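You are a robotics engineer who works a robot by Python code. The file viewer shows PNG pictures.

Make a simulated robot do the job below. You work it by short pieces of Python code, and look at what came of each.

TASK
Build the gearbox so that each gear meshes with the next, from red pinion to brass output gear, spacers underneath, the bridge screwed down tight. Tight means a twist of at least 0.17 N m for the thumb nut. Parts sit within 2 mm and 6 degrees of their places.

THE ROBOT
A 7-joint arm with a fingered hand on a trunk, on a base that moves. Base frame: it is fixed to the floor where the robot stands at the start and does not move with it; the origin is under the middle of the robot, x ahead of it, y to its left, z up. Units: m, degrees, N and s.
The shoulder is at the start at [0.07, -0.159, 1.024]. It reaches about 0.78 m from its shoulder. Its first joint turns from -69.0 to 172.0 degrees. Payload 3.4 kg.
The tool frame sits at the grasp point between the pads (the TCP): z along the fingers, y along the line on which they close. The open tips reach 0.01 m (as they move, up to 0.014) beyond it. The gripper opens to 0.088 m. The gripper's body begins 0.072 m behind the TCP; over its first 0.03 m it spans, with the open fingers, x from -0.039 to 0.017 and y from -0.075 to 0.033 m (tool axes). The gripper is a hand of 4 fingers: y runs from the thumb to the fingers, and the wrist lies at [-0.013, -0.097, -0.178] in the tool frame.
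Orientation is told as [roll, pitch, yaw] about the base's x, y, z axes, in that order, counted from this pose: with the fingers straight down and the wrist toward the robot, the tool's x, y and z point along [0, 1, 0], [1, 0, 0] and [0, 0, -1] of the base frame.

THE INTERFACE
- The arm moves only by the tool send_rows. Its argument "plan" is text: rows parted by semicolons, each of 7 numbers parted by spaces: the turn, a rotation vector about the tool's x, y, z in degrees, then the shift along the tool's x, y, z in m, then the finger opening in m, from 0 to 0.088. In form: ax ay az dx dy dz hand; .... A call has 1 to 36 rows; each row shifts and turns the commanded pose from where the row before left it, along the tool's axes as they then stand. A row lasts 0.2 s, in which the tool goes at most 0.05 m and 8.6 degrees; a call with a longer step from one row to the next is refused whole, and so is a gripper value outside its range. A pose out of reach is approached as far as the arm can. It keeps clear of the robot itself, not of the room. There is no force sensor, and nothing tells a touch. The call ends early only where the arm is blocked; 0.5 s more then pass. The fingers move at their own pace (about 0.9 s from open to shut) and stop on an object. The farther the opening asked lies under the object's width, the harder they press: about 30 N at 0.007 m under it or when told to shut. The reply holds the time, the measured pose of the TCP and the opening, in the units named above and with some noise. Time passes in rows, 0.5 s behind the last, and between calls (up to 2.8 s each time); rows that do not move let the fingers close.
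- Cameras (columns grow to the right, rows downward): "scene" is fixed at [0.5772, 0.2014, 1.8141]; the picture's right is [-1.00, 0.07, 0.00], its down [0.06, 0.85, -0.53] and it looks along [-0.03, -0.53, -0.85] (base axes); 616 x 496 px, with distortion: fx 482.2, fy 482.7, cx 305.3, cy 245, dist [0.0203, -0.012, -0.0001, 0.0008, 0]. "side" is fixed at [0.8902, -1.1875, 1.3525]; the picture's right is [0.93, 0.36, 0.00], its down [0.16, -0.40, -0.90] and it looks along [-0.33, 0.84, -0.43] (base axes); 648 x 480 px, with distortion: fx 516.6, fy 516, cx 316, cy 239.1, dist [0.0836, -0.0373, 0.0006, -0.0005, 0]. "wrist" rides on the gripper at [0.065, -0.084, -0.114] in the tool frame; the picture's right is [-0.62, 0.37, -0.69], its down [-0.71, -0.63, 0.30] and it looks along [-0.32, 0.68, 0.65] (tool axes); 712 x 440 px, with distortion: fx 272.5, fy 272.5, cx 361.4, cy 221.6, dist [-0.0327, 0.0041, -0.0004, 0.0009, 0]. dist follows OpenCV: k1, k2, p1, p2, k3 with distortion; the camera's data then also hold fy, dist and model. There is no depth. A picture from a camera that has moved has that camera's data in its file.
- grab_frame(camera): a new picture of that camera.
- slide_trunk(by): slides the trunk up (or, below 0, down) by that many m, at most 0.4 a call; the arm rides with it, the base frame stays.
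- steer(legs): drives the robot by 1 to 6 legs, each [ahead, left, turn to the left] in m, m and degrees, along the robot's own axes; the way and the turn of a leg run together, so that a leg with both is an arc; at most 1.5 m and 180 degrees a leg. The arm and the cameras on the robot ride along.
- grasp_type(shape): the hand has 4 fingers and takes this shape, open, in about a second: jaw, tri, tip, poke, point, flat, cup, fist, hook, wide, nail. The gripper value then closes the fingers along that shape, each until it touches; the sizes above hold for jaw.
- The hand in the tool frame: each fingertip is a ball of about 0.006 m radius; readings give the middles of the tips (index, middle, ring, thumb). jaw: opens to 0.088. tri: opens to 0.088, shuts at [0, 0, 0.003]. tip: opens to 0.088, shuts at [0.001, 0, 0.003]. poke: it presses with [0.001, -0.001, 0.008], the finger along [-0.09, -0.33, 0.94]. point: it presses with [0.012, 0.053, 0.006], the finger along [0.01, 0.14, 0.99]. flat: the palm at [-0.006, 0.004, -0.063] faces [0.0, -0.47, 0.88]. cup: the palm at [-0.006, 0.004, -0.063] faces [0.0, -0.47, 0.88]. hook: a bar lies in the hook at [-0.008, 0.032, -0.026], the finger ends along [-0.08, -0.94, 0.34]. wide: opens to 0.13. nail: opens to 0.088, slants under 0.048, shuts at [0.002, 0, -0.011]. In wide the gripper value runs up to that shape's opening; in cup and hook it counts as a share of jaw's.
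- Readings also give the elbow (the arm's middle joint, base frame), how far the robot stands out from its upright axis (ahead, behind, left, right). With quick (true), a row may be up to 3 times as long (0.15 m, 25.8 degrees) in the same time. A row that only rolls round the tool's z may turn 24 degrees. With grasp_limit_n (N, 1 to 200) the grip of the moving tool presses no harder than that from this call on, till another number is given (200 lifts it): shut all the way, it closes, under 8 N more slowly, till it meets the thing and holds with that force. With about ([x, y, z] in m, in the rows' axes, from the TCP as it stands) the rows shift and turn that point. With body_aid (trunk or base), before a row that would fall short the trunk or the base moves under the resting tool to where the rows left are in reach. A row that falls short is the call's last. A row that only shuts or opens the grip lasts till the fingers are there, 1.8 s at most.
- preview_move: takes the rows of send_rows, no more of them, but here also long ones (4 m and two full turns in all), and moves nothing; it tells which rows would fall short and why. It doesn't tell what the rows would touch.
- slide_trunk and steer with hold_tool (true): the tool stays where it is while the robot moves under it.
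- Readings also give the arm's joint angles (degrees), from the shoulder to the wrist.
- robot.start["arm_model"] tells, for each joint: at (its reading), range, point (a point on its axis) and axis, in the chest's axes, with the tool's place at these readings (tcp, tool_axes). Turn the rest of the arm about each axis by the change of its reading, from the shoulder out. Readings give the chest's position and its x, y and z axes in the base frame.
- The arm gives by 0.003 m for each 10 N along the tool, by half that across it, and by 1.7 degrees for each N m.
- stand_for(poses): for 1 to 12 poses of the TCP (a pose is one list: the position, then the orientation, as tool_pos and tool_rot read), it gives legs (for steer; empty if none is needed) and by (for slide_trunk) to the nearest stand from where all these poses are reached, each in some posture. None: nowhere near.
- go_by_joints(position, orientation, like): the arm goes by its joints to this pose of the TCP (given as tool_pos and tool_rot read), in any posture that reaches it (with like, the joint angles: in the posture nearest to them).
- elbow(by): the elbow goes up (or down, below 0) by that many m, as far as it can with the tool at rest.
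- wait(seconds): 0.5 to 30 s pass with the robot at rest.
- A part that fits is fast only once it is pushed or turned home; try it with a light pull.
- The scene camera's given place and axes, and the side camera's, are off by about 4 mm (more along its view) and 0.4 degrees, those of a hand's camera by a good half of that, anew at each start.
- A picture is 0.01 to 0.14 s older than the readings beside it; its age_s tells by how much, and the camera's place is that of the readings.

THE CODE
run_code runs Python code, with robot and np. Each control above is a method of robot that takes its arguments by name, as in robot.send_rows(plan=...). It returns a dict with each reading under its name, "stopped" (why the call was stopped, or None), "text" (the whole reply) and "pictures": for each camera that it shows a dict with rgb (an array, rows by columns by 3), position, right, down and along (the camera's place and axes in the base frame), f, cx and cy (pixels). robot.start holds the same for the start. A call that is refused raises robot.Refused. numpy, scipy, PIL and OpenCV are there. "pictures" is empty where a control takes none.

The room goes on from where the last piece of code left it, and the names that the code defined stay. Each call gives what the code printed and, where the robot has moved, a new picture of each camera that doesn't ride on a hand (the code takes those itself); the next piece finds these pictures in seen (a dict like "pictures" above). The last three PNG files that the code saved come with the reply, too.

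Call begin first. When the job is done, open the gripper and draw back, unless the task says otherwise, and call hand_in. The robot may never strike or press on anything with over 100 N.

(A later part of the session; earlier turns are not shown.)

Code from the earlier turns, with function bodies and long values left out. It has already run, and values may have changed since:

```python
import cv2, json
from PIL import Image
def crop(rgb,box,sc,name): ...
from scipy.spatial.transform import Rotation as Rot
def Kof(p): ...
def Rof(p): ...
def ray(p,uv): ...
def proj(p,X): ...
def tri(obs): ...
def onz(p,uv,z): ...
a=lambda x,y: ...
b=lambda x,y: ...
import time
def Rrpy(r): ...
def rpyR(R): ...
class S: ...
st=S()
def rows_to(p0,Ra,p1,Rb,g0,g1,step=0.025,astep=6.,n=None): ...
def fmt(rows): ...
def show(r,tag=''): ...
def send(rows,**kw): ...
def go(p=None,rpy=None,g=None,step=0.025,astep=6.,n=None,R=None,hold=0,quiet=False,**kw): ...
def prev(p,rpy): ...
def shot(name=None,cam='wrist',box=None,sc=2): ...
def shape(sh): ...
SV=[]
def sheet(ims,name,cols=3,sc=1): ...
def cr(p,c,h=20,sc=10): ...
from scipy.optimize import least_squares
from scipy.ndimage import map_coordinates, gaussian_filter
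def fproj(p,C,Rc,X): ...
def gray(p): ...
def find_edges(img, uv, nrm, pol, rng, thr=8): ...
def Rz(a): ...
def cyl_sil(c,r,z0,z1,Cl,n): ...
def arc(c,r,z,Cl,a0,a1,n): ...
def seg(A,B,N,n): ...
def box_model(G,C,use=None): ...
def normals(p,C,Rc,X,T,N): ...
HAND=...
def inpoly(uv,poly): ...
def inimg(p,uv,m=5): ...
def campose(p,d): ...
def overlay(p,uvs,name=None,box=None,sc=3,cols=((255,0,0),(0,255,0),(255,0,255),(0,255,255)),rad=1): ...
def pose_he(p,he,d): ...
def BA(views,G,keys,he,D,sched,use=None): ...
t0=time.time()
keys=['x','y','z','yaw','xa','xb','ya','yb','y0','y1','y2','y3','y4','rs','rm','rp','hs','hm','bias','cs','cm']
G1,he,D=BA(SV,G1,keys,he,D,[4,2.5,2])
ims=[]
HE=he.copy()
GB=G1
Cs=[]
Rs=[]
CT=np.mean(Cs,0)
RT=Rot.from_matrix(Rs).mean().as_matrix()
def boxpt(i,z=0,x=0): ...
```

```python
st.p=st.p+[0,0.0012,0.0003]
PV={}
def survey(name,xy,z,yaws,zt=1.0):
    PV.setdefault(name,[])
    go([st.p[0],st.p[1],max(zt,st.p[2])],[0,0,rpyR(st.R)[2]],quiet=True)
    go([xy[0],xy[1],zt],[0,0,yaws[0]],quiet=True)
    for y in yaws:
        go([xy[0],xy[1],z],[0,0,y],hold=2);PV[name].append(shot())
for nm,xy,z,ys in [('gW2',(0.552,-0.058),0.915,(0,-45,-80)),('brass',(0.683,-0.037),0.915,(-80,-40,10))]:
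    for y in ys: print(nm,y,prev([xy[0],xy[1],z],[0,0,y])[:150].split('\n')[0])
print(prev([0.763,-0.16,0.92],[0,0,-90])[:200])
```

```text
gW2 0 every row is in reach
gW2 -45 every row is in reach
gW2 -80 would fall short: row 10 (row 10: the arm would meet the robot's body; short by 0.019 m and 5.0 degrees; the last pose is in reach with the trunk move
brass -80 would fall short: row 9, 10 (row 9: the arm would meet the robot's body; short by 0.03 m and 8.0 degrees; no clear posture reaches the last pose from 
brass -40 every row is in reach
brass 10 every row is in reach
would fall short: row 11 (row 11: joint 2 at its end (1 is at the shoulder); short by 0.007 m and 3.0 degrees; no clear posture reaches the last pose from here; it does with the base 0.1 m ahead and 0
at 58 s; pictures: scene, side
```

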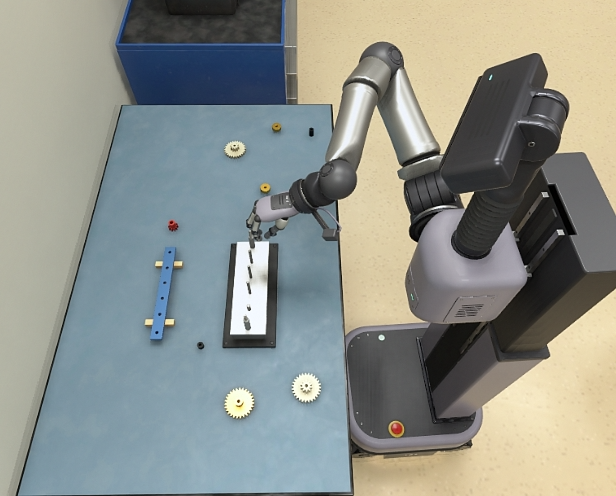

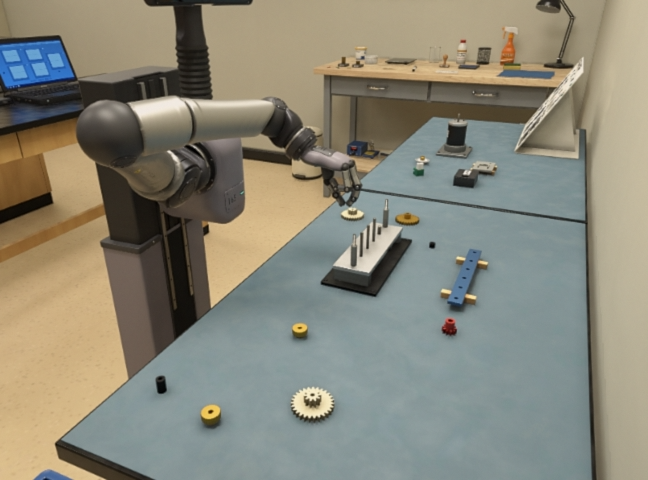

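```python
def sgo(p,rpy,**kw):
    t=prev(p,rpy)
    if not t.startswith('every row'): print('NOT REACHABLE',p,rpy,t[:300]);raise RuntimeError('reach')
    return go(p,rpy,**kw)
def survey(name,xy,z,yaws,zt=1.0):
    PV.setdefault(name,[])
    sgo([st.p[0],st.p[1],max(zt,st.p[2])],[0,0,rpyR(st.R)[2]],quiet=True)
    sgo([xy[0],xy[1],zt],[0,0,yaws[0]],quiet=True)
    for y in yaws:
        sgo([xy[0],xy[1],z],[0,0,y],hold=2);PV[name].append(shot())
survey('gW2',(0.552,-0.058),0.915,(30,-5,-40))
survey('brass',(0.683,-0.037),0.915,(-35,0,35),zt=0.96)
survey('spS',(0.763,-0.158),0.93,(-35,0,35),zt=1.0)
sheet([p['rgb'][80:440,100:460] for k in('gW2','brass','spS') for p in PV[k]],'a.png',3,1.4)
```

```text
t 63.7 pos [0.5513, -0.0596, 0.9161] rot [-0.2, -0.2, 30.0] gap 0.0042 err mm [-0.7 -1.6  1.1] q [137.6, 4.7, 70.3, 118.6, 86.4, 51.0, -90.3] 
 t 65.3 pos [0.5501, -0.059, 0.9149] rot [0.1, -0.1, -4.9] gap 0.0042 err mm [-1.9 -1.  -0.1] q [142.1, -7.8, 71.3, 110.0, 99.1, 68.3, -63.0] 
 t 67.4 pos [0.5509, -0.0577, 0.9146] rot [0.1, -0.2, -40.1] gap 0.0042 err mm [-1.1  0.3 -0.4] q [132.1, -16.0, 75.6, 93.9, 107.1, 93.8, -40.2] 
 t 71.1 pos [0.6814, -0.035, 0.9142] rot [-0.2, -0.3, -34.8] gap 0.0042 err mm [-1.6  2.  -0.8] q [118.1, -19.6, 71.2, 64.7, 92.2, 92.7, -66.6] 
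 t 73.0 pos [0.6822, -0.0369, 0.9148] rot [-0.3, -0.3, 0.2] gap 0.0042 err mm [-0.8  0.1 -0.2] q [119.0, -6.0, 73.3, 83.9, 83.1, 73.5, -88.4] 
 t 74.7 pos [0.6811, -0.0377, 0.9152] rot [-0.4, -0.3, 35.2] gap 0.0042 err mm [-1.9 -0.7  0.2] q [114.4, 5.2, 76.5, 90.2, 83.4, 55.9, -123.3] 
 t 80.2 pos [0.7639, -0.1579, 0.9281] rot [0.1, 0.0, -34.9] gap 0.0042 err mm [ 0.9  0.1 -1.9] q [120.0, -0.2, 64.2, 73.1, 90.0, 84.1, -76.9] 
 t 82.0 pos [0.7626, -0.1578, 0.9308] rot [-0.1, -0.2, 0.3] gap 0.0042 err mm [-0.4  0.2  0.8] q [120.2, 12.8, 67.0, 86.9, 83.9, 65.1, -103.5] 
 t 83.8 pos [0.7629, -0.1578, 0.9308] rot [-0.2, -0.2, 35.3] gap 0.0042 err mm [-0.1  0.2  0.8] q [113.6, 22.1, 73.6, 86.6, 93.2, 51.9, -147.8]
at 84 s; pictures: scene, side, a.png
```

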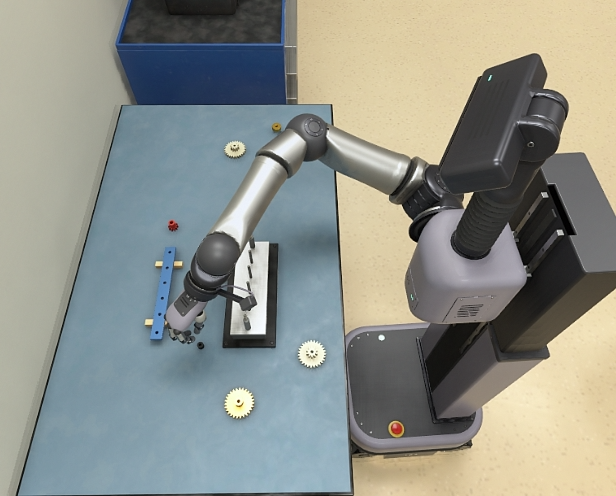

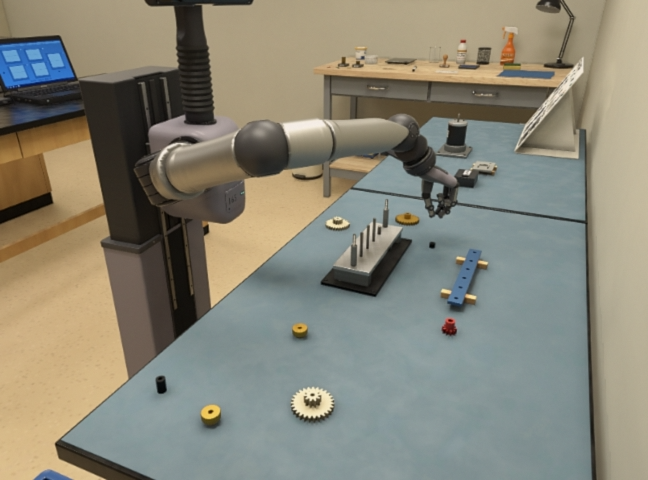

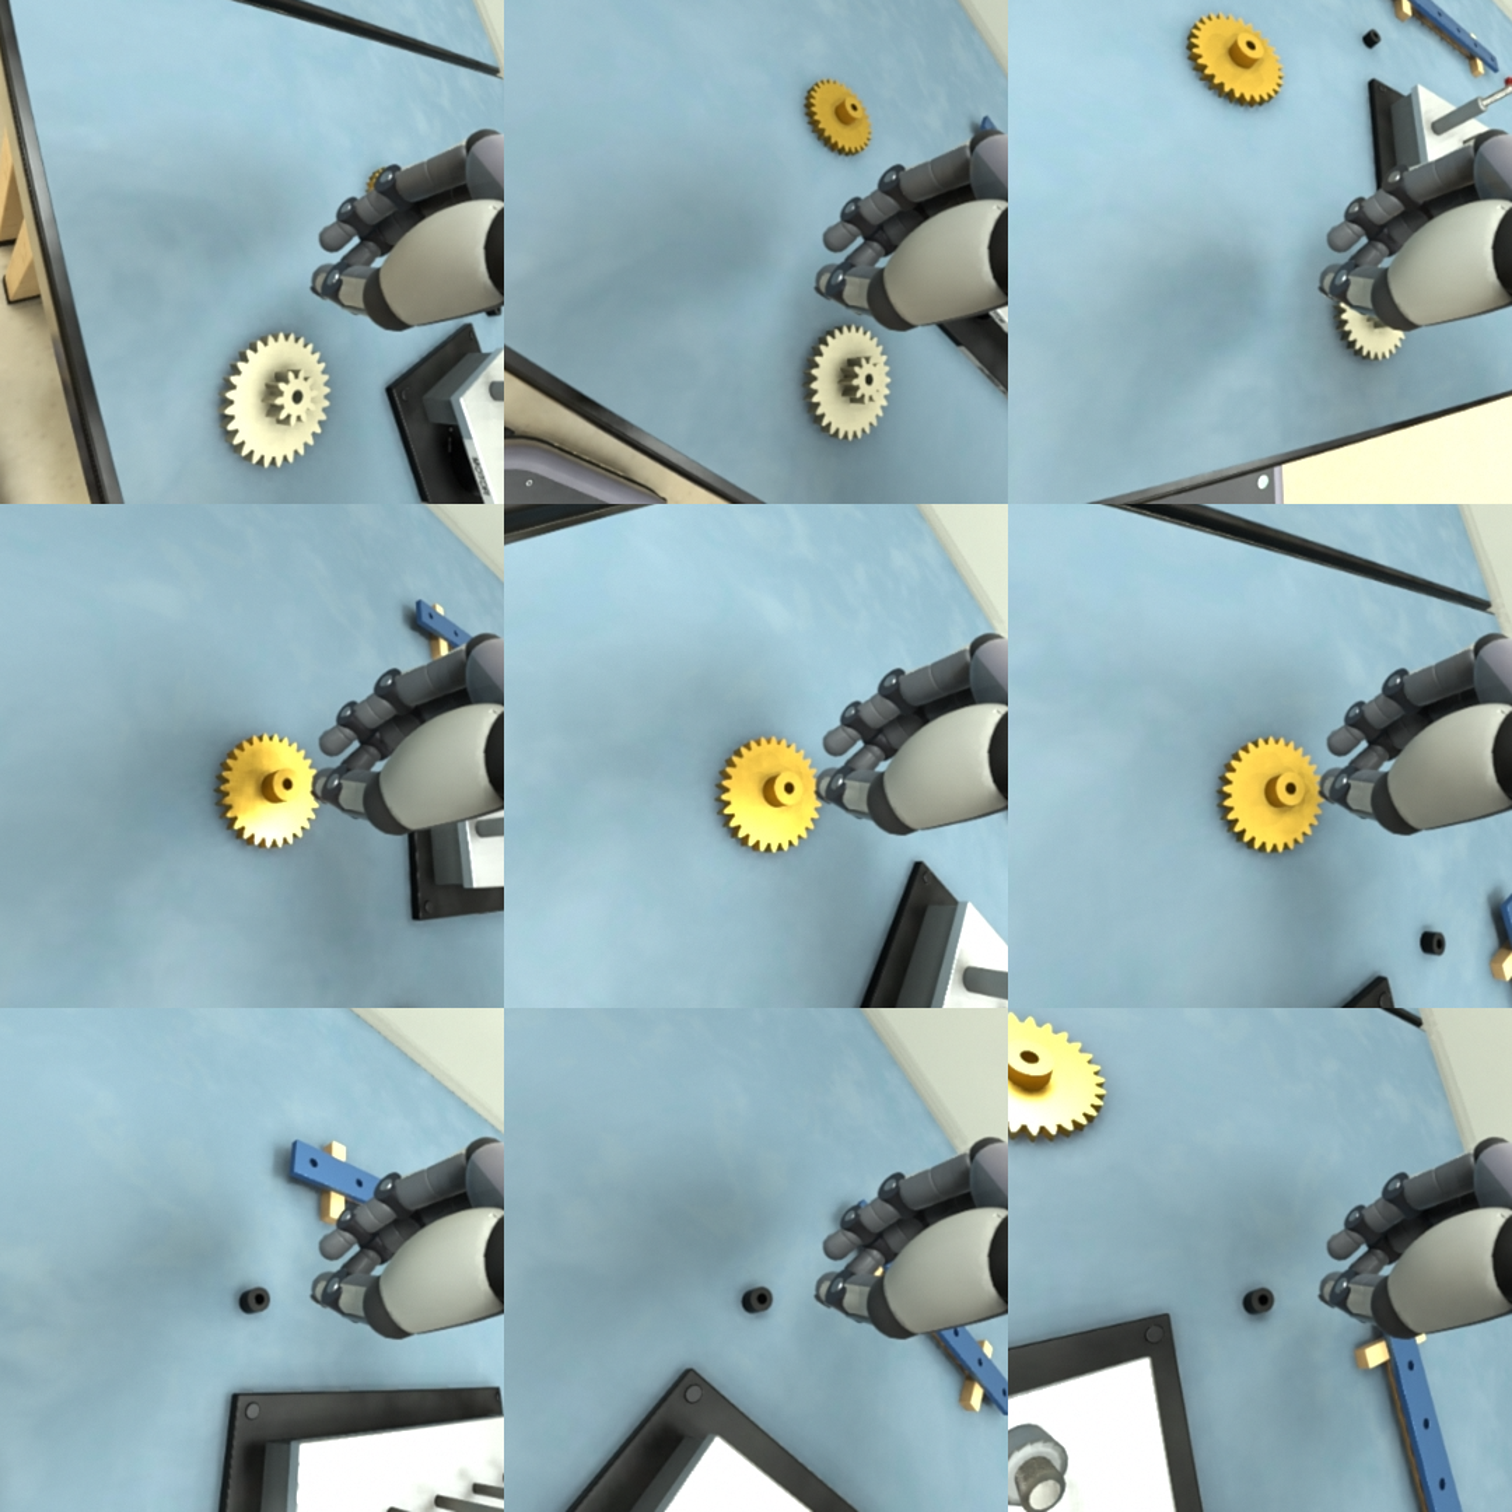

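```python
survey('bridge',(0.846,-0.24),0.93,(0,-35),zt=1.0)
survey('bridge',(0.842,-0.35),0.93,(-35,10),zt=0.93)
survey('red',(0.842,-0.459),0.915,(20,-15,-50),zt=0.93)
survey('gW1',(0.698,-0.695),0.92,(-70,-35,0),zt=0.98)
survey('nutB',(0.587,-0.765),0.915,(-10,-45,-80),zt=0.93)
survey('spL',(0.494,-0.741),0.925,(-100,-65,-30),zt=0.93)
survey('nutA',(0.621,-0.557),0.915,(-70,-35,0),zt=0.95)
sheet([p['rgb'][80:440,100:460] for k in('bridge','red') for p in PV[k]],'a.png',4,1.1)
sheet([p['rgb'][180:380,200:400] for k in('gW1','nutB','spL','nutA') for p in PV[k]],'b.png',3,2)
```

```text
t 87.8 pos [0.846, -0.2404, 0.9312] rot [0.1, -0.1, 0.1] gap 0.0042 err mm [ 0.  -0.4  1.2] q [115.0, 17.3, 65.1, 70.1, 88.1, 59.2, -124.3] 
 t 89.5 pos [0.8471, -0.2398, 0.9306] rot [0.0, -0.2, -34.9] gap 0.0042 err mm [1.1 0.2 0.6] q [115.1, 4.0, 60.0, 57.3, 88.8, 77.3, -94.4] 
 t 92.5 pos [0.8426, -0.3495, 0.9314] rot [-0.1, -0.2, -34.8] gap 0.0042 err mm [0.6 0.5 1.4] q [119.7, 21.8, 56.4, 71.6, 85.6, 72.5, -97.5] 
 t 94.7 pos [0.8425, -0.3505, 0.9321] rot [-0.2, -0.3, 10.0] gap 0.0042 err mm [ 0.5 -0.5  2.1] q [116.3, 35.7, 64.2, 77.3, 93.1, 52.9, -147.1] 
NOT REACHABLE [0.842, -0.459, 0.93] [0, 0, 20] would fall short: row 3 (row 3: joint 7 at its end (1 is at the shoulder); short by 0.022 m and 2.0 degrees; another posture of the arm reaches the last pose; with body_aid the robot looks for a place from which the rows are in reach)
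fingertips at the last pose, as now bent (base frame): [[0.847, -
Traceback (most recent call last):
  File "code14", line 4, in <module>
    survey('red',(0.842,-0.459),0.915,(20,-15,-50),zt=0.93)
    ~~~~~~^^^^^^^^^^^^^^^^^^^^^^^^^^^^^^^^^^^^^^^^^^^^^^^^^
  File "code13", line 9, in survey
    sgo([xy[0],xy[1],zt],[0,0,yaws[0]],quiet=True)
    ~~~^^^^^^^^^^^^^^^^^^^^^^^^^^^^^^^^^^^^^^^^^^^
  File "code13", line 4, in sgo
    if not t.startswith('every row'): print('NOT REACHABLE',p,rpy,t[:300]);raise RuntimeError('reach')
                                                                           ^^^^^^^^^^^^^^^^^^^^^^^^^^^
RuntimeError: reach
at 95 s; pictures: scene, side
```

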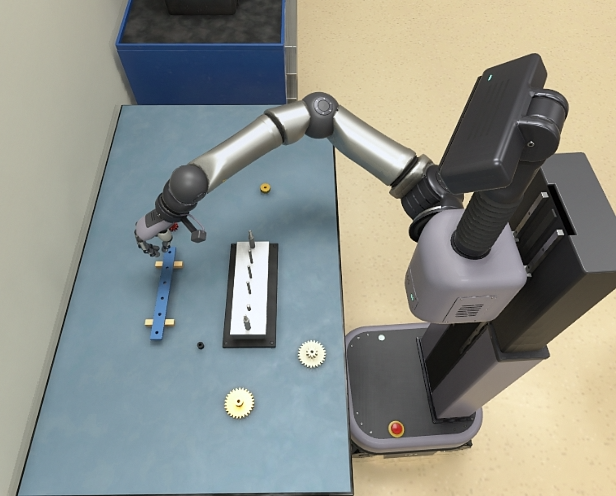

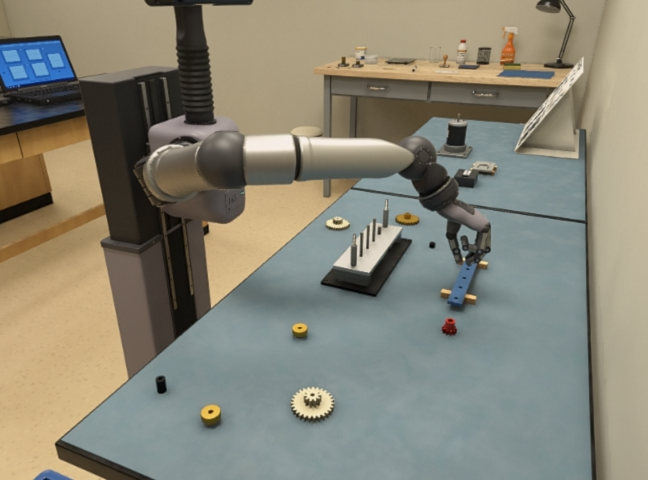

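```python
survey('red',(0.842,-0.459),0.915,(0,-35,-70),zt=0.93)
survey('gW1',(0.698,-0.695),0.92,(-90,-60,-30),zt=0.98)
survey('nutB',(0.587,-0.765),0.915,(-45,-75,-105),zt=0.93)
survey('spL',(0.494,-0.741),0.925,(-110,-80,-50),zt=0.93)
survey('nutA',(0.621,-0.557),0.915,(-80,-45,-10),zt=0.95)
sheet([p['rgb'][80:440,100:460] for k in('bridge','red') for p in PV[k]],'a.png',4,1.1)
sheet([p['rgb'][180:380,200:400] for k in('gW1','nutB','spL','nutA') for p in PV[k]],'b.png',3,2)
```

```text
t 97.4 pos [0.8413, -0.46, 0.915] rot [0.0, -0.2, 0.0] gap 0.0042 err mm [-0.7 -1.   0. ] q [116.9, 46.3, 60.6, 76.8, 91.2, 52.4, -148.2] 
 t 99.2 pos [0.843, -0.4607, 0.917] rot [-0.2, -0.2, -35.0] gap 0.0042 err mm [ 1.  -1.7  2. ] q [119.5, 36.2, 54.8, 74.7, 81.2, 67.7, -106.2] 
 t 100.8 pos [0.8421, -0.4584, 0.9157] rot [-0.3, -0.2, -69.8] gap 0.0042 err mm [0.1 0.6 0.7] q [114.9, 22.5, 53.0, 57.2, 86.8, 86.3, -81.7] 
 t 106.0 pos [0.6984, -0.6952, 0.9208] rot [0.2, -0.2, -89.9] gap 0.0042 err mm [ 0.4 -0.2  0.8] q [134.8, 61.8, 40.8, 81.6, 73.9, 92.1, -79.0] 
 t 107.5 pos [0.6986, -0.6956, 0.9215] rot [-0.1, -0.1, -59.9] gap 0.0042 err mm [ 0.6 -0.6  1.5] q [143.1, 73.7, 39.8, 91.5, 67.4, 80.2, -105.7] 
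 t 109.1 pos [0.6998, -0.6938, 0.9224] rot [0.1, -0.1, -29.8] gap 0.0042 err mm [1.8 1.2 2.4] q [147.4, 83.0, 41.2, 91.8, 73.7, 68.4, -141.0] 
 t 112.9 pos [0.5872, -0.7646, 0.9169] rot [0.1, -0.2, -45.0] gap 0.0042 err mm [0.2 0.4 1.9] q [149.9, 108.1, 57.7, 102.2, 55.2, 88.6, -144.4] 
 t 114.4 pos [0.5889, -0.7662, 0.9151] rot [0.3, -0.2, -75.1] gap 0.0042 err mm [ 1.9 -1.2  0.1] q [148.0, 99.4, 51.7, 101.4, 48.6, 99.6, -110.7] 
 t 115.9 pos [0.5893, -0.7649, 0.9165] rot [0.4, 0.3, -105.0] gap 0.0042 err mm [2.3 0.1 1.5] q [144.2, 86.0, 45.5, 91.7, 56.7, 109.0, -79.6] 
 t 120.0 pos [0.4942, -0.7417, 0.9238] rot [0.1, 0.2, -109.8] gap 0.0042 err mm [ 0.2 -0.7 -1.2] q [92.1, 104.7, 99.4, 113.5, 58.5, 115.7, -72.6] 
 t 121.6 pos [0.4945, -0.7417, 0.9236] rot [0.3, 0.3, -79.9] gap 0.0042 err mm [ 0.5 -0.7 -1.4] q [94.1, 115.2, 98.8, 120.9, 58.1, 96.7, -100.1] 
 t 123.1 pos [0.4944, -0.7427, 0.9249] rot [0.6, 0.0, -49.9] gap 0.0042 err mm [ 0.4 -1.7 -0.1] q [97.7, 123.7, 97.7, 120.9, 66.9, 78.2, -133.3] 
 t 127.6 pos [0.6234, -0.558, 0.9147] rot [0.0, 0.2, -79.7] gap 0.0042 err mm [ 2.4 -1.  -0.3] q [129.5, 73.0, 58.9, 119.7, 70.6, 109.9, -62.7] 
 t 129.5 pos [0.622, -0.5577, 0.9155] rot [0.2, 0.1, -44.8] gap 0.0042 err mm [ 1.  -0.7  0.5] q [134.3, 87.7, 58.9, 128.2, 62.5, 94.7, -99.1] 
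 t 131.2 pos [0.6222, -0.5581, 0.9154] rot [0.4, 0.0, -10.1] gap 0.0042 err mm [ 1.2 -1.1  0.4] q [136.6, 99.1, 60.6, 126.1, 71.8, 78.2, -141.5]
at 131 s; pictures: scene, side, a.png, b.png
```

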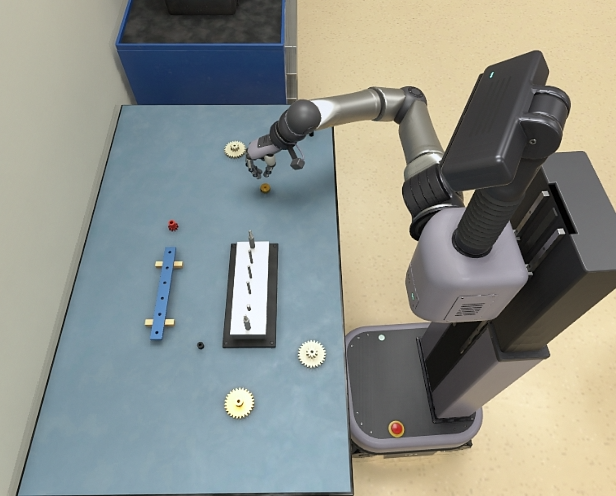

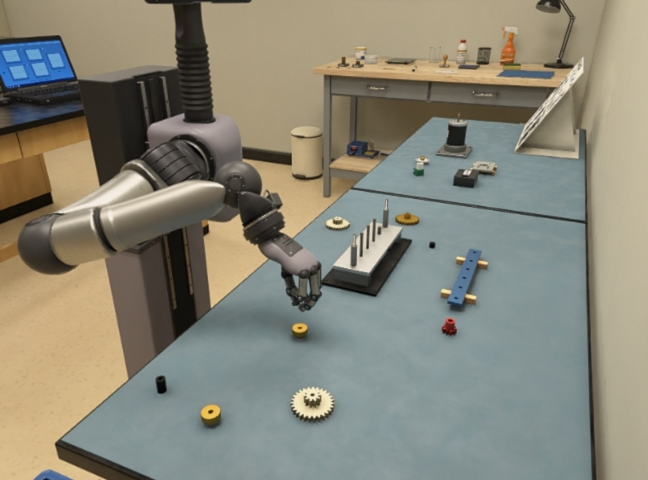

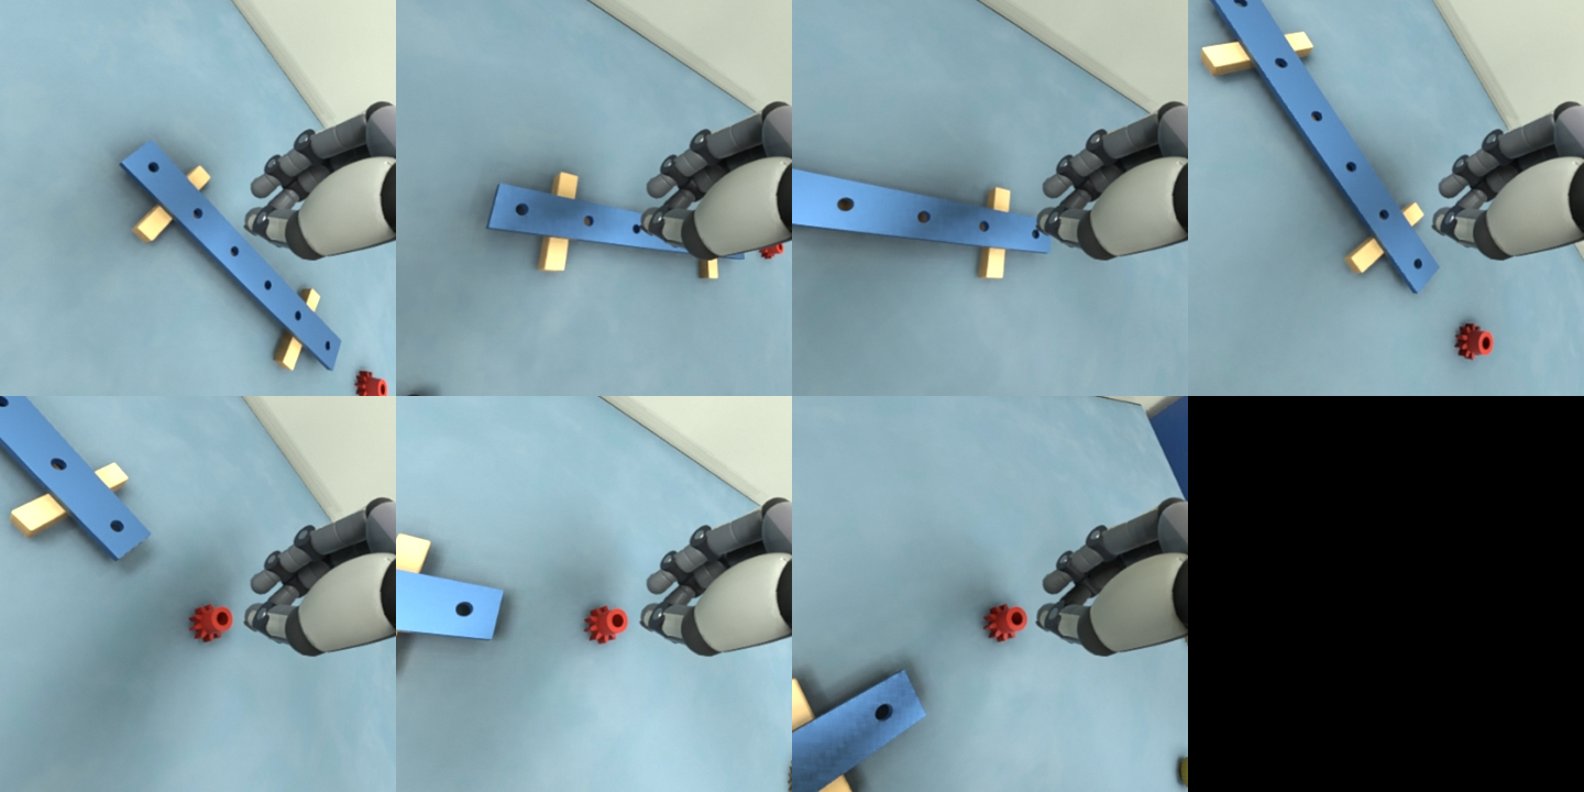

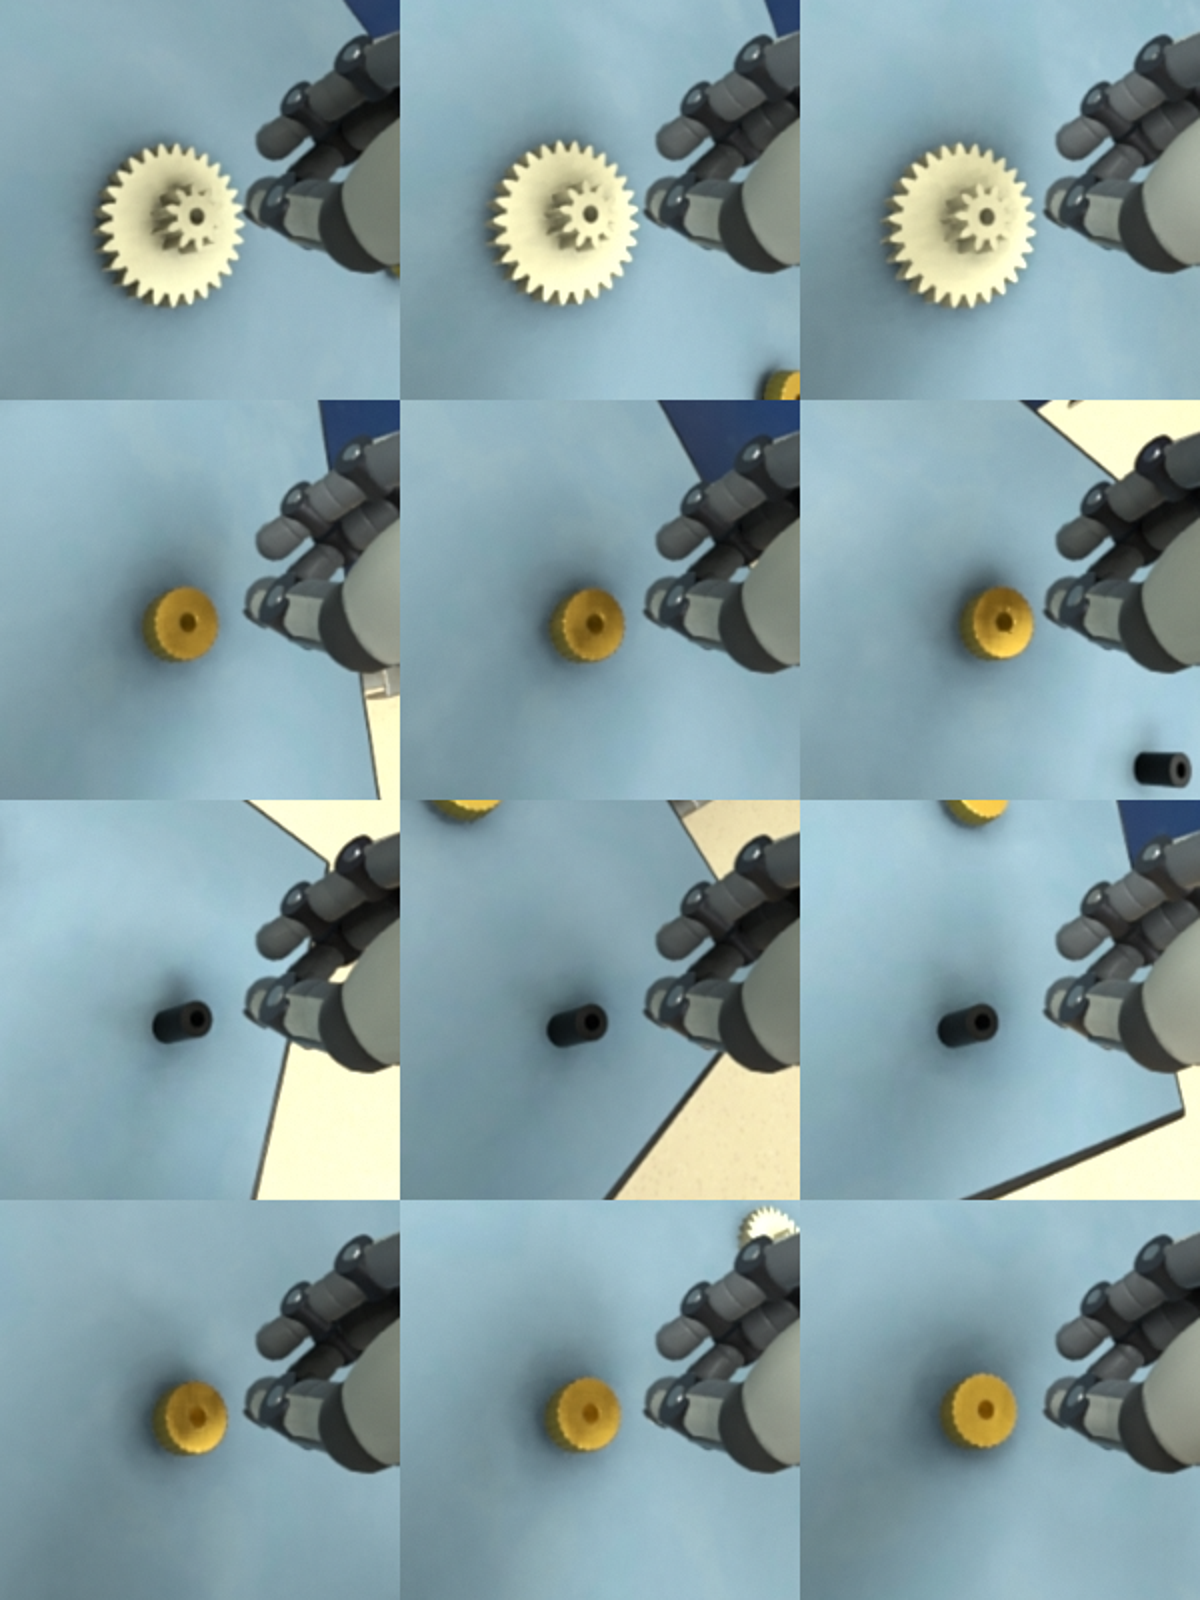

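```python
def cam(p):
    if 'C' in p: return p['C'],p['Rc']
    C1,R1=pose_he(p,HE,np.zeros(6));C2,R2=p['tp']+p['tR']@CT,p['tR']@RT
    return 0.6*C1+0.4*C2,Rot.from_matrix([R1,R2]).mean().as_matrix()
def pj(p,X): C,Rc=cam(p);return fproj(p,C,Rc,np.array(X,float).reshape(-1,3))
def wray(p,uv):
    C,Rc=cam(p);n=cv2.undistortPoints(np.array(uv,float).reshape(1,1,2),Kof(p),np.array(p['dist'],float)).ravel();d=Rc@[n[0],n[1],1.];return C,d/np.linalg.norm(d)
def wz(p,uv,z): o,d=wray(p,uv);return o+d*(z-o[2])/d[2]
def rect(p,c,half=0.035,n=500,grid=False):
    # top view: up = +x, left = +y
    t=np.linspace(half,-half,n);X=np.stack([c[0]+t[:,None]+0*t[None],c[1]+t[None]+0*t[:,None],np.full((n,n),c[2])],-1)
    uv=pj(p,X.reshape(-1,3)).reshape(n,n,2).astype(np.float32)
    im=cv2.remap(p['rgb'],uv[...,0],uv[...,1],cv2.INTER_CUBIC)
    if grid:
        cv2.line(im,(n//2,0),(n//2,n),(255,0,0),1);cv2.line(im,(0,n//2),(n,n//2),(255,0,0),1)
    return im
print(wz(PV['gW2'][0],(100+297/1.4,80+396/1.4),0.873),wz(PV['gW2'][1],(100+(868-504)/1.4,80+379/1.4),0.873))
print(st.last['elbow'],st.last['chest position'])
c2=wz(PV['gW2'][0],(100+297/1.4,80+396/1.4),0.873)
sheet([rect(PV['gW2'][0],[c2[0],c2[1],0.862]),rect(PV['gW1'][1],[0.698,-0.695,0.862]),rect(PV['brass'][1],[0.683,-0.037,0.862]),
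       rect(PV['gW2'][0],[c2[0],c2[1],0.873],0.018),rect(PV['gW1'][1],[0.698,-0.695,0.873],0.018),rect(PV['red'][1],[0.842,-0.459,0.862],0.018)],'a.png',3)
sheet([cr(PV['nutA'][2],(290,285),28,9),cr(PV['nutB'][0],(290,290),28,9),cr(PV['spS'][1],(281,288),28,9),cr(PV['spL'][1],(288,292),28,9),cr(PV['nutB'][2],(300,290),28,9),cr(PV['red'][1],(291,287),28,9)],'b.png',3)
```

```text
[ 0.5393 -0.1092  0.873 ] [ 0.5344 -0.1237  0.873 ]
[0.2662, -0.6619, 1.0073] [0.2025, -0.2269, 1.0272]
at 131 s; pictures: a.png, b.png
```

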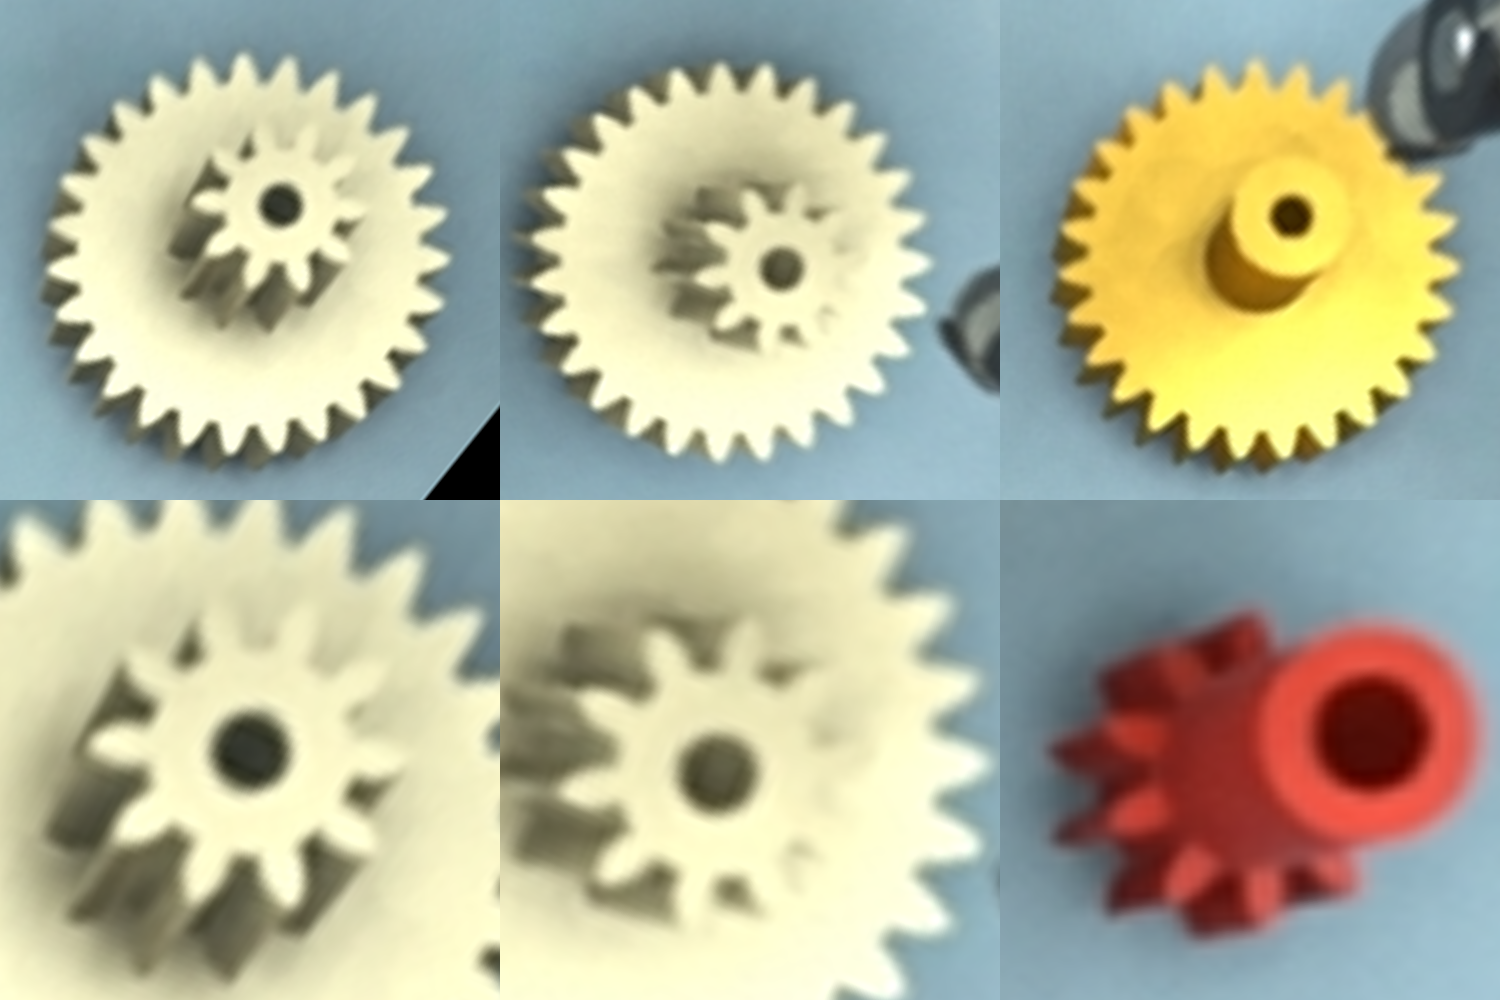

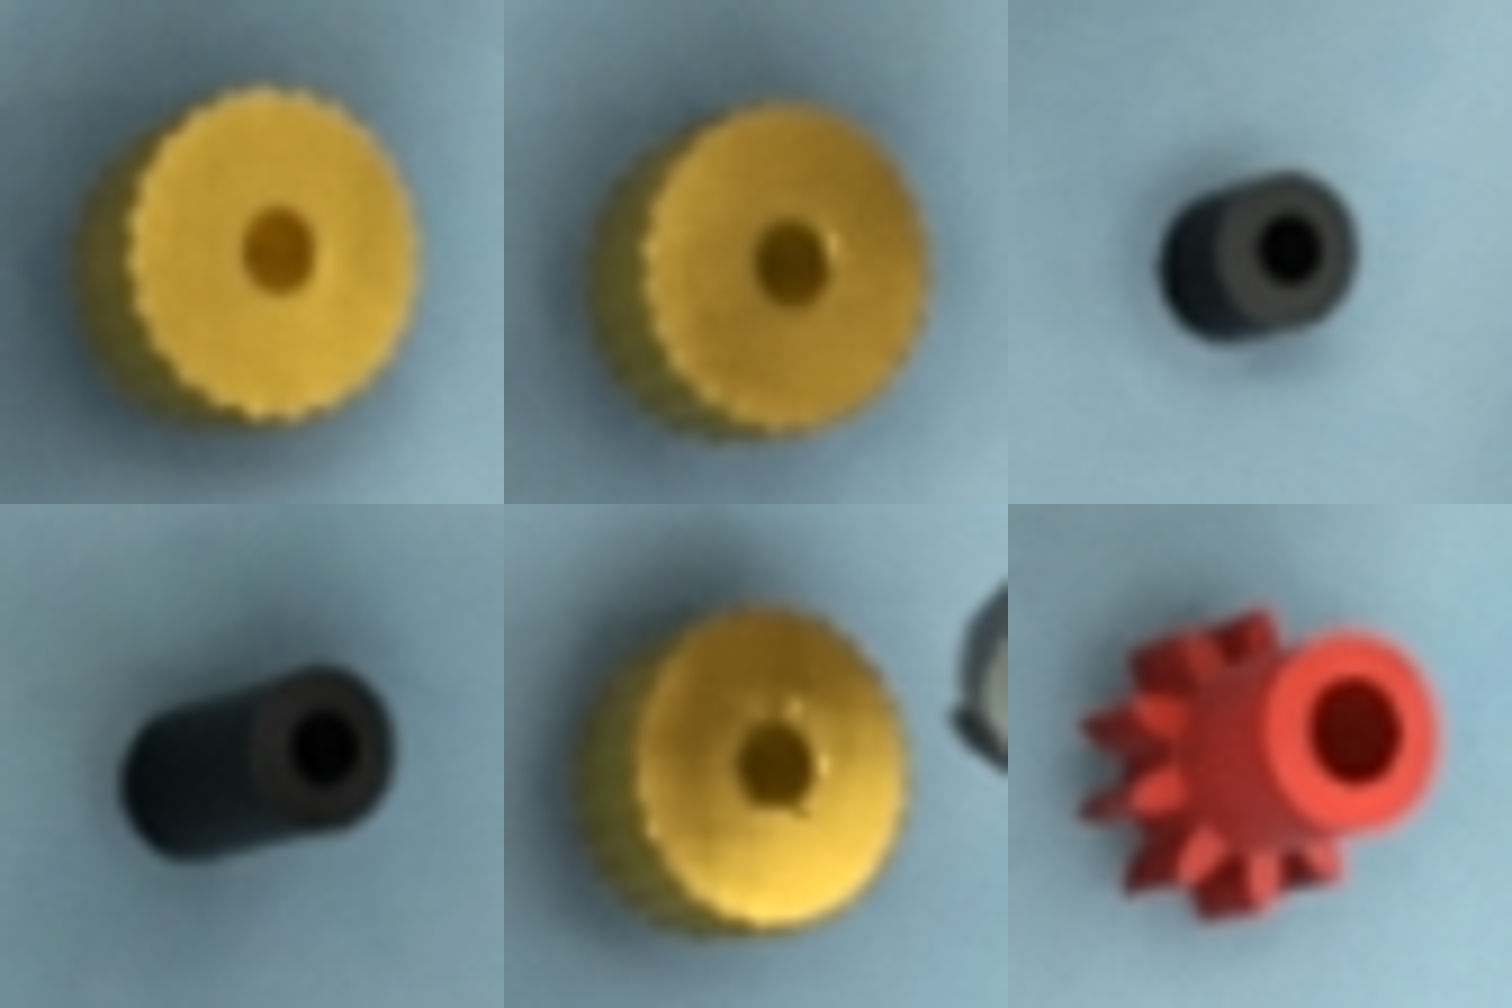

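```python
def cedges(p,uv,nrm,rng,thr=6,pol=None):
    img=p.setdefault('f32',p['rgb'].astype(np.float32))
    t=np.arange(-rng-1,rng+1.01,0.25)
    P=(uv[:,None,:]+t[None,:,None]*nrm[:,None,:]).astype(np.float32)
    prof=cv2.remap(img,P[...,0],P[...,1],cv2.INTER_LINEAR,borderMode=cv2.BORDER_REPLICATE)
    g3=(prof[:,6:]-prof[:,:-6])/1.5;tt=t[3:-3];g=np.linalg.norm(g3,axis=2)/1.732
    if pol is not None: g=g*((pol[:,None]==0)|(np.sign(g3@[.5,.4,.1])==pol[:,None]))
    k=np.argmax(g*np.exp(-0.5*(tt/(1.0*rng))**2),1);ok=(k>0)&(k<len(tt)-1);k=np.clip(k,1,len(tt)-2);i=np.arange(len(k));gm=g[i,k]
    w=np.clip(g-0.6*gm[:,None],0,None)*(np.abs(tt[None]-tt[k][:,None])<=1.25)
    off=(w*tt).sum(1)/(w.sum(1)+1e-9)
    return uv+off[:,None]*nrm, ok&(gm>thr),gm
def toothpts(N,rr,rt,wr,wt,ph):
    # points on flanks; returns xy, tangent, normal
    out=[]
    for sg in(-1,1):
        for f in(0.35,0.7):
            x=rr+f*(rt-rr);y=sg*(wr+f*(wt-wr));t=np.array([rt-rr,sg*(wt-wr)]);t=t/np.linalg.norm(t);out.append([x,y,t[0],t[1],-sg*t[1],sg*t[0]])
    out.append([rt,0,0,1,1,0]);o=np.array(out)
    a=np.radians(ph)+2*np.pi*np.arange(N)/N;c=np.cos(a)[:,None];s_=np.sin(a)[:,None]
    f=lambda i:np.stack([(c*o[:,i]-s_*o[:,i+1]).ravel(),(s_*o[:,i]+c*o[:,i+1]).ravel()],1)
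    return f(0),f(2),f(4)
def layers(G):
    k=G['kind']
    if k=='white': return [('g',0,G['h1'],28,G['rr'],G['rt'],G['wr'],G['wt'],G['ph']),('g',G['h1'],G['h2'],10,G['rr2'],G['rt2'],G['wr2'],G['wt2'],G['ph']+G['dph'])]
    if k=='brass': return [('g',0,G['h1'],28,G['rr'],G['rt'],G['wr'],G['wt'],G['ph']),('c',G['h1'],G['h2'],G['rh'])]
    if k=='red': return [('g',0,G['h1'],10,G['rr2'],G['rt2'],G['wr2'],G['wt2'],G['ph']),('c',G['h1'],G['h2'],G['rh'])]
    if k=='cyl': return [('c',0,G['h2'],G['rh'])]
    if k=='nut': return [('c',G['h1'],G['h2'],G['rh'])]
def inside(Ls,X):
    r=np.hypot(X[...,0],X[...,1]);a=np.arctan2(X[...,1],X[...,0]);z=X[...,2];o=np.zeros(r.shape,bool)
    for L in Ls:
        iz=(z>L[1]+.05)&(z<L[2]-.05)
        if L[0]=='c':o|=iz&(r<L[3]-.1)
        else:
            _,_,_,N,rr,rt,wr,wt,ph=L;da=(a-np.radians(ph)+np.pi/N)%(2*np.pi/N)-np.pi/N;x=r*np.cos(da);y=np.abs(r*np.sin(da))
            o|=iz&((r<rr)|((x<rt-.1)&(y<wr+(x-rr)/(rt-rr)*(wt-wr)-.1)))
    return o
def ppose(G): return Rot.from_rotvec(np.radians([G.get('ax',0),G.get('ay',0),0])).as_matrix(),np.array([G['x'],G['y'],G['z']],float)
def part_model(G,C,vis=False):
    Rp,O=ppose(G);Cl=Rp.T@(C*1000-O);Ls=layers(G);E=[];z3=lambda A,z:np.c_[A,np.full(len(A),z)]
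    for j,L in enumerate(Ls):
        if L[0]=='g':
            xy,t,n=toothpts(*L[3:]);E.append(((z3(xy,L[2]),z3(t,0),z3(n,0)),'t%d'%j,-1 if G['kind']!='red' else 0))
            E.append(((z3(xy,L[1]),z3(t,0),z3(n,0)),'b%d'%j,0))
        else:
            c=np.zeros(2);E.append((arc(c,L[3],L[2],Cl,-175,175,36),'t%d'%j,0));E.append((arc(c,L[3],L[1],Cl,-75,75,16),'b%d'%j,0))
            for e in cyl_sil(c,L[3],L[1]+1,L[2]-1,Cl,6):E.append((e,'s%d'%j,0))
    E.append((arc(np.zeros(2),G['rb'],G['h2'],Cl,-170,170,18),'bore',1))
    X,T,N=[np.concatenate([e[0][i] for e in E]) for i in range(3)];tag=np.concatenate([np.full(len(e[0][0]),e[1],dtype='U6') for e in E]);pol=np.concatenate([np.full(len(e[0][0]),e[2]) for e in E])
    v=None
    if vis:
        d=Cl-X;d/=np.linalg.norm(d,axis=1)[:,None];v=~inside(Ls,(X+0.35*N)[:,None]+d[:,None]*np.arange(0.3,35,0.4)[None,:,None]).any(1)
        v&=~(np.char.startswith(tag,'b')&(tag!='bore')&((d*N).sum(1)<0.1))
    return (X@Rp.T+O)/1000,T@Rp.T,N@Rp.T,pol,tag,v
def rob(r): return np.sign(r)*np.sqrt(2*np.log1p(r**2/2))*0.6
def fit(G,views,keys,sched=(3,2,1.5,1.2),mask=HAND,use=None,prior={},free=False,model=None,cams=None,verbose=False,thr=6):
    model=model or part_model;G=dict(G);G0=dict(G);cams=cams or [cam(p) for p in views];Dv=np.zeros((len(views),3));nk=len(keys)
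    for rng in sched:
        M=[]
        for p,(C,Rc),d in zip(views,cams,Dv):
            C=C+d/1000;X,T,N,pol,tag,v=model(G,C,True);uv,n=normals(p,C,Rc,X,T,N)
            e,ok,gm=cedges(p,uv,n,rng,thr,pol);ok&=v&inimg(p,uv)
            for m in (mask if isinstance(mask,list) else [mask]):
                if m is not None: ok&=~inpoly(uv,np.array(m,np.float32))
            if use: ok&=np.array([use(t) for t in tag])
            M.append((e,n,ok,np.minimum(1,gm/20)**.5))
        def res(v):
            G2=dict(G);G2.update(zip(keys,v[:nk]));DD=v[nk:].reshape(-1,3) if free else Dv;out=[]
            for p,(C,Rc),d,(e,n,ok,w) in zip(views,cams,DD,M):
                C=C+d/1000;X=model(G2,C)[0];out.append((rob(((fproj(p,C,Rc,X)-e)*n).sum(1)/0.3)*w)[ok])
            if free: out.append(DD.ravel()/0.7)
            out.append(np.array([(G2[k]-(sg[0] if isinstance(sg,tuple) else G0[k]))/(sg[1] if isinstance(sg,tuple) else sg) for k,sg in prior.items()]))
            return np.concatenate(out)
        o=least_squares(res,np.r_[[G[k] for k in keys],Dv.ravel() if free else []].astype(float),max_nfev=10)
        G.update(zip(keys,map(float,o.x[:nk])))
        if free: Dv=o.x[nk:].reshape(-1,3)
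    try: sd=np.sqrt(np.diag(np.linalg.inv(o.jac.T@o.jac)))
    except: sd=np.zeros(nk)
    G['_n']=len(o.fun);G['_med']=float(np.median(np.abs(o.fun)));G['_D']=Dv;G['_M']=M;G['_sd']=dict(zip(keys,sd))
    if verbose: print({k:round(G[k],2) for k in keys},'sd',np.round(sd[:nk],2),'n',G['_n'],'med %.2f'%G['_med'])
    return G
def pov(G,p,i=0,h=55,sc=5,model=None,cm=None):
    C,Rc=cm or cam(p);C=C+(G['_D'][i]/1000 if '_D' in G and i<len(G['_D']) else 0);X,T,N,pol,tag,v=(model or part_model)(G,C,True);uv=fproj(p,C,Rc,X);c=uv.mean(0)
    return overlay(p,[uv[v]],box=(c[0]-h,c[1]-h,c[0]+h,c[1]+h),sc=sc)
def phase(p,c,N,r):
    a=np.radians(np.arange(0,360,1.));X=np.array(c)+r*np.stack([np.cos(a),np.sin(a),0*a],1);uv=pj(p,X)
    im=p['rgb'].astype(float);v=map_coordinates(im[...,0],[uv[:,1],uv[:,0]],order=1);m=~inpoly(uv,HAND);v=v-v[m].mean()
    sp=[abs((v*m*np.exp(1j*n*a)).sum()) for n in range(6,40)]
    return np.degrees(np.angle((v*m*np.exp(1j*N*a)).sum()))/N,6+int(np.argmax(sp))
GEAR=dict(rr=24.2,rt=28.4,wr=1.9,wt=0.5,rr2=7.6,rt2=11.4,wr2=1.5,wt2=0.6,dph=0,rb=3.2,h1=6,h2=17,z=856)
PT={}
def ctr(nm,uvs,z): return np.mean([wz(p,uv,z) for p,uv in zip(PV[nm],uvs)],0)*1000
def wtri(obs):
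    A=np.zeros((3,3));b=np.zeros(3)
    for p,uv in obs:
        o,d=wray(p,uv);M=np.eye(3)-np.outer(d,d);A+=M;b+=M@o
    return np.linalg.solve(A,b)*1000
bb=lambda l:[(200+(x%400)/2-.25,180+(y%400)/2-.25) for x,y in l]
aa=lambda l:[(100+(x%504)/1.4-.15,80+(y%504)/1.4-.15) for x,y in l]
a2=lambda l:[(100+(x%396)/1.1,80+(y%396)/1.1) for x,y in l]
TOP={}
for nm,uvs in {'gW1':bb([(196,216),(590,214),(987,217)]),'nutB':bb([(187,622),(595,624),(1004,622)]),'spL':bb([(197,1020),(592,1022),(982,1022)]),'nutA':bb([(198,1416),(590,1413),(986,1410)]),
   'brass':aa([(287,784),(788,787),(1290,788)]),'spS':aa([(259,1299),(761,1298),(1262,1300)]),'red':a2([(222,619),(618,621),(1017,619)])}.items():
    TOP[nm]=wtri(list(zip(PV[nm],uvs)));print(nm,TOP[nm])
```

```text
gW1 [ 695.6064 -694.1965  870.6025]
nutB [ 583.7974 -761.5967  866.8081]
spL [ 490.0144 -738.679   871.3675]
nutA [ 619.2695 -555.9614  865.5966]
brass [683.2901 -39.543  869.1723]
spS [ 763.2425 -160.582   859.5028]
red [ 840.623  -461.6713  871.9366]
at 131 s; pictures: none, as the robot has not moved
```

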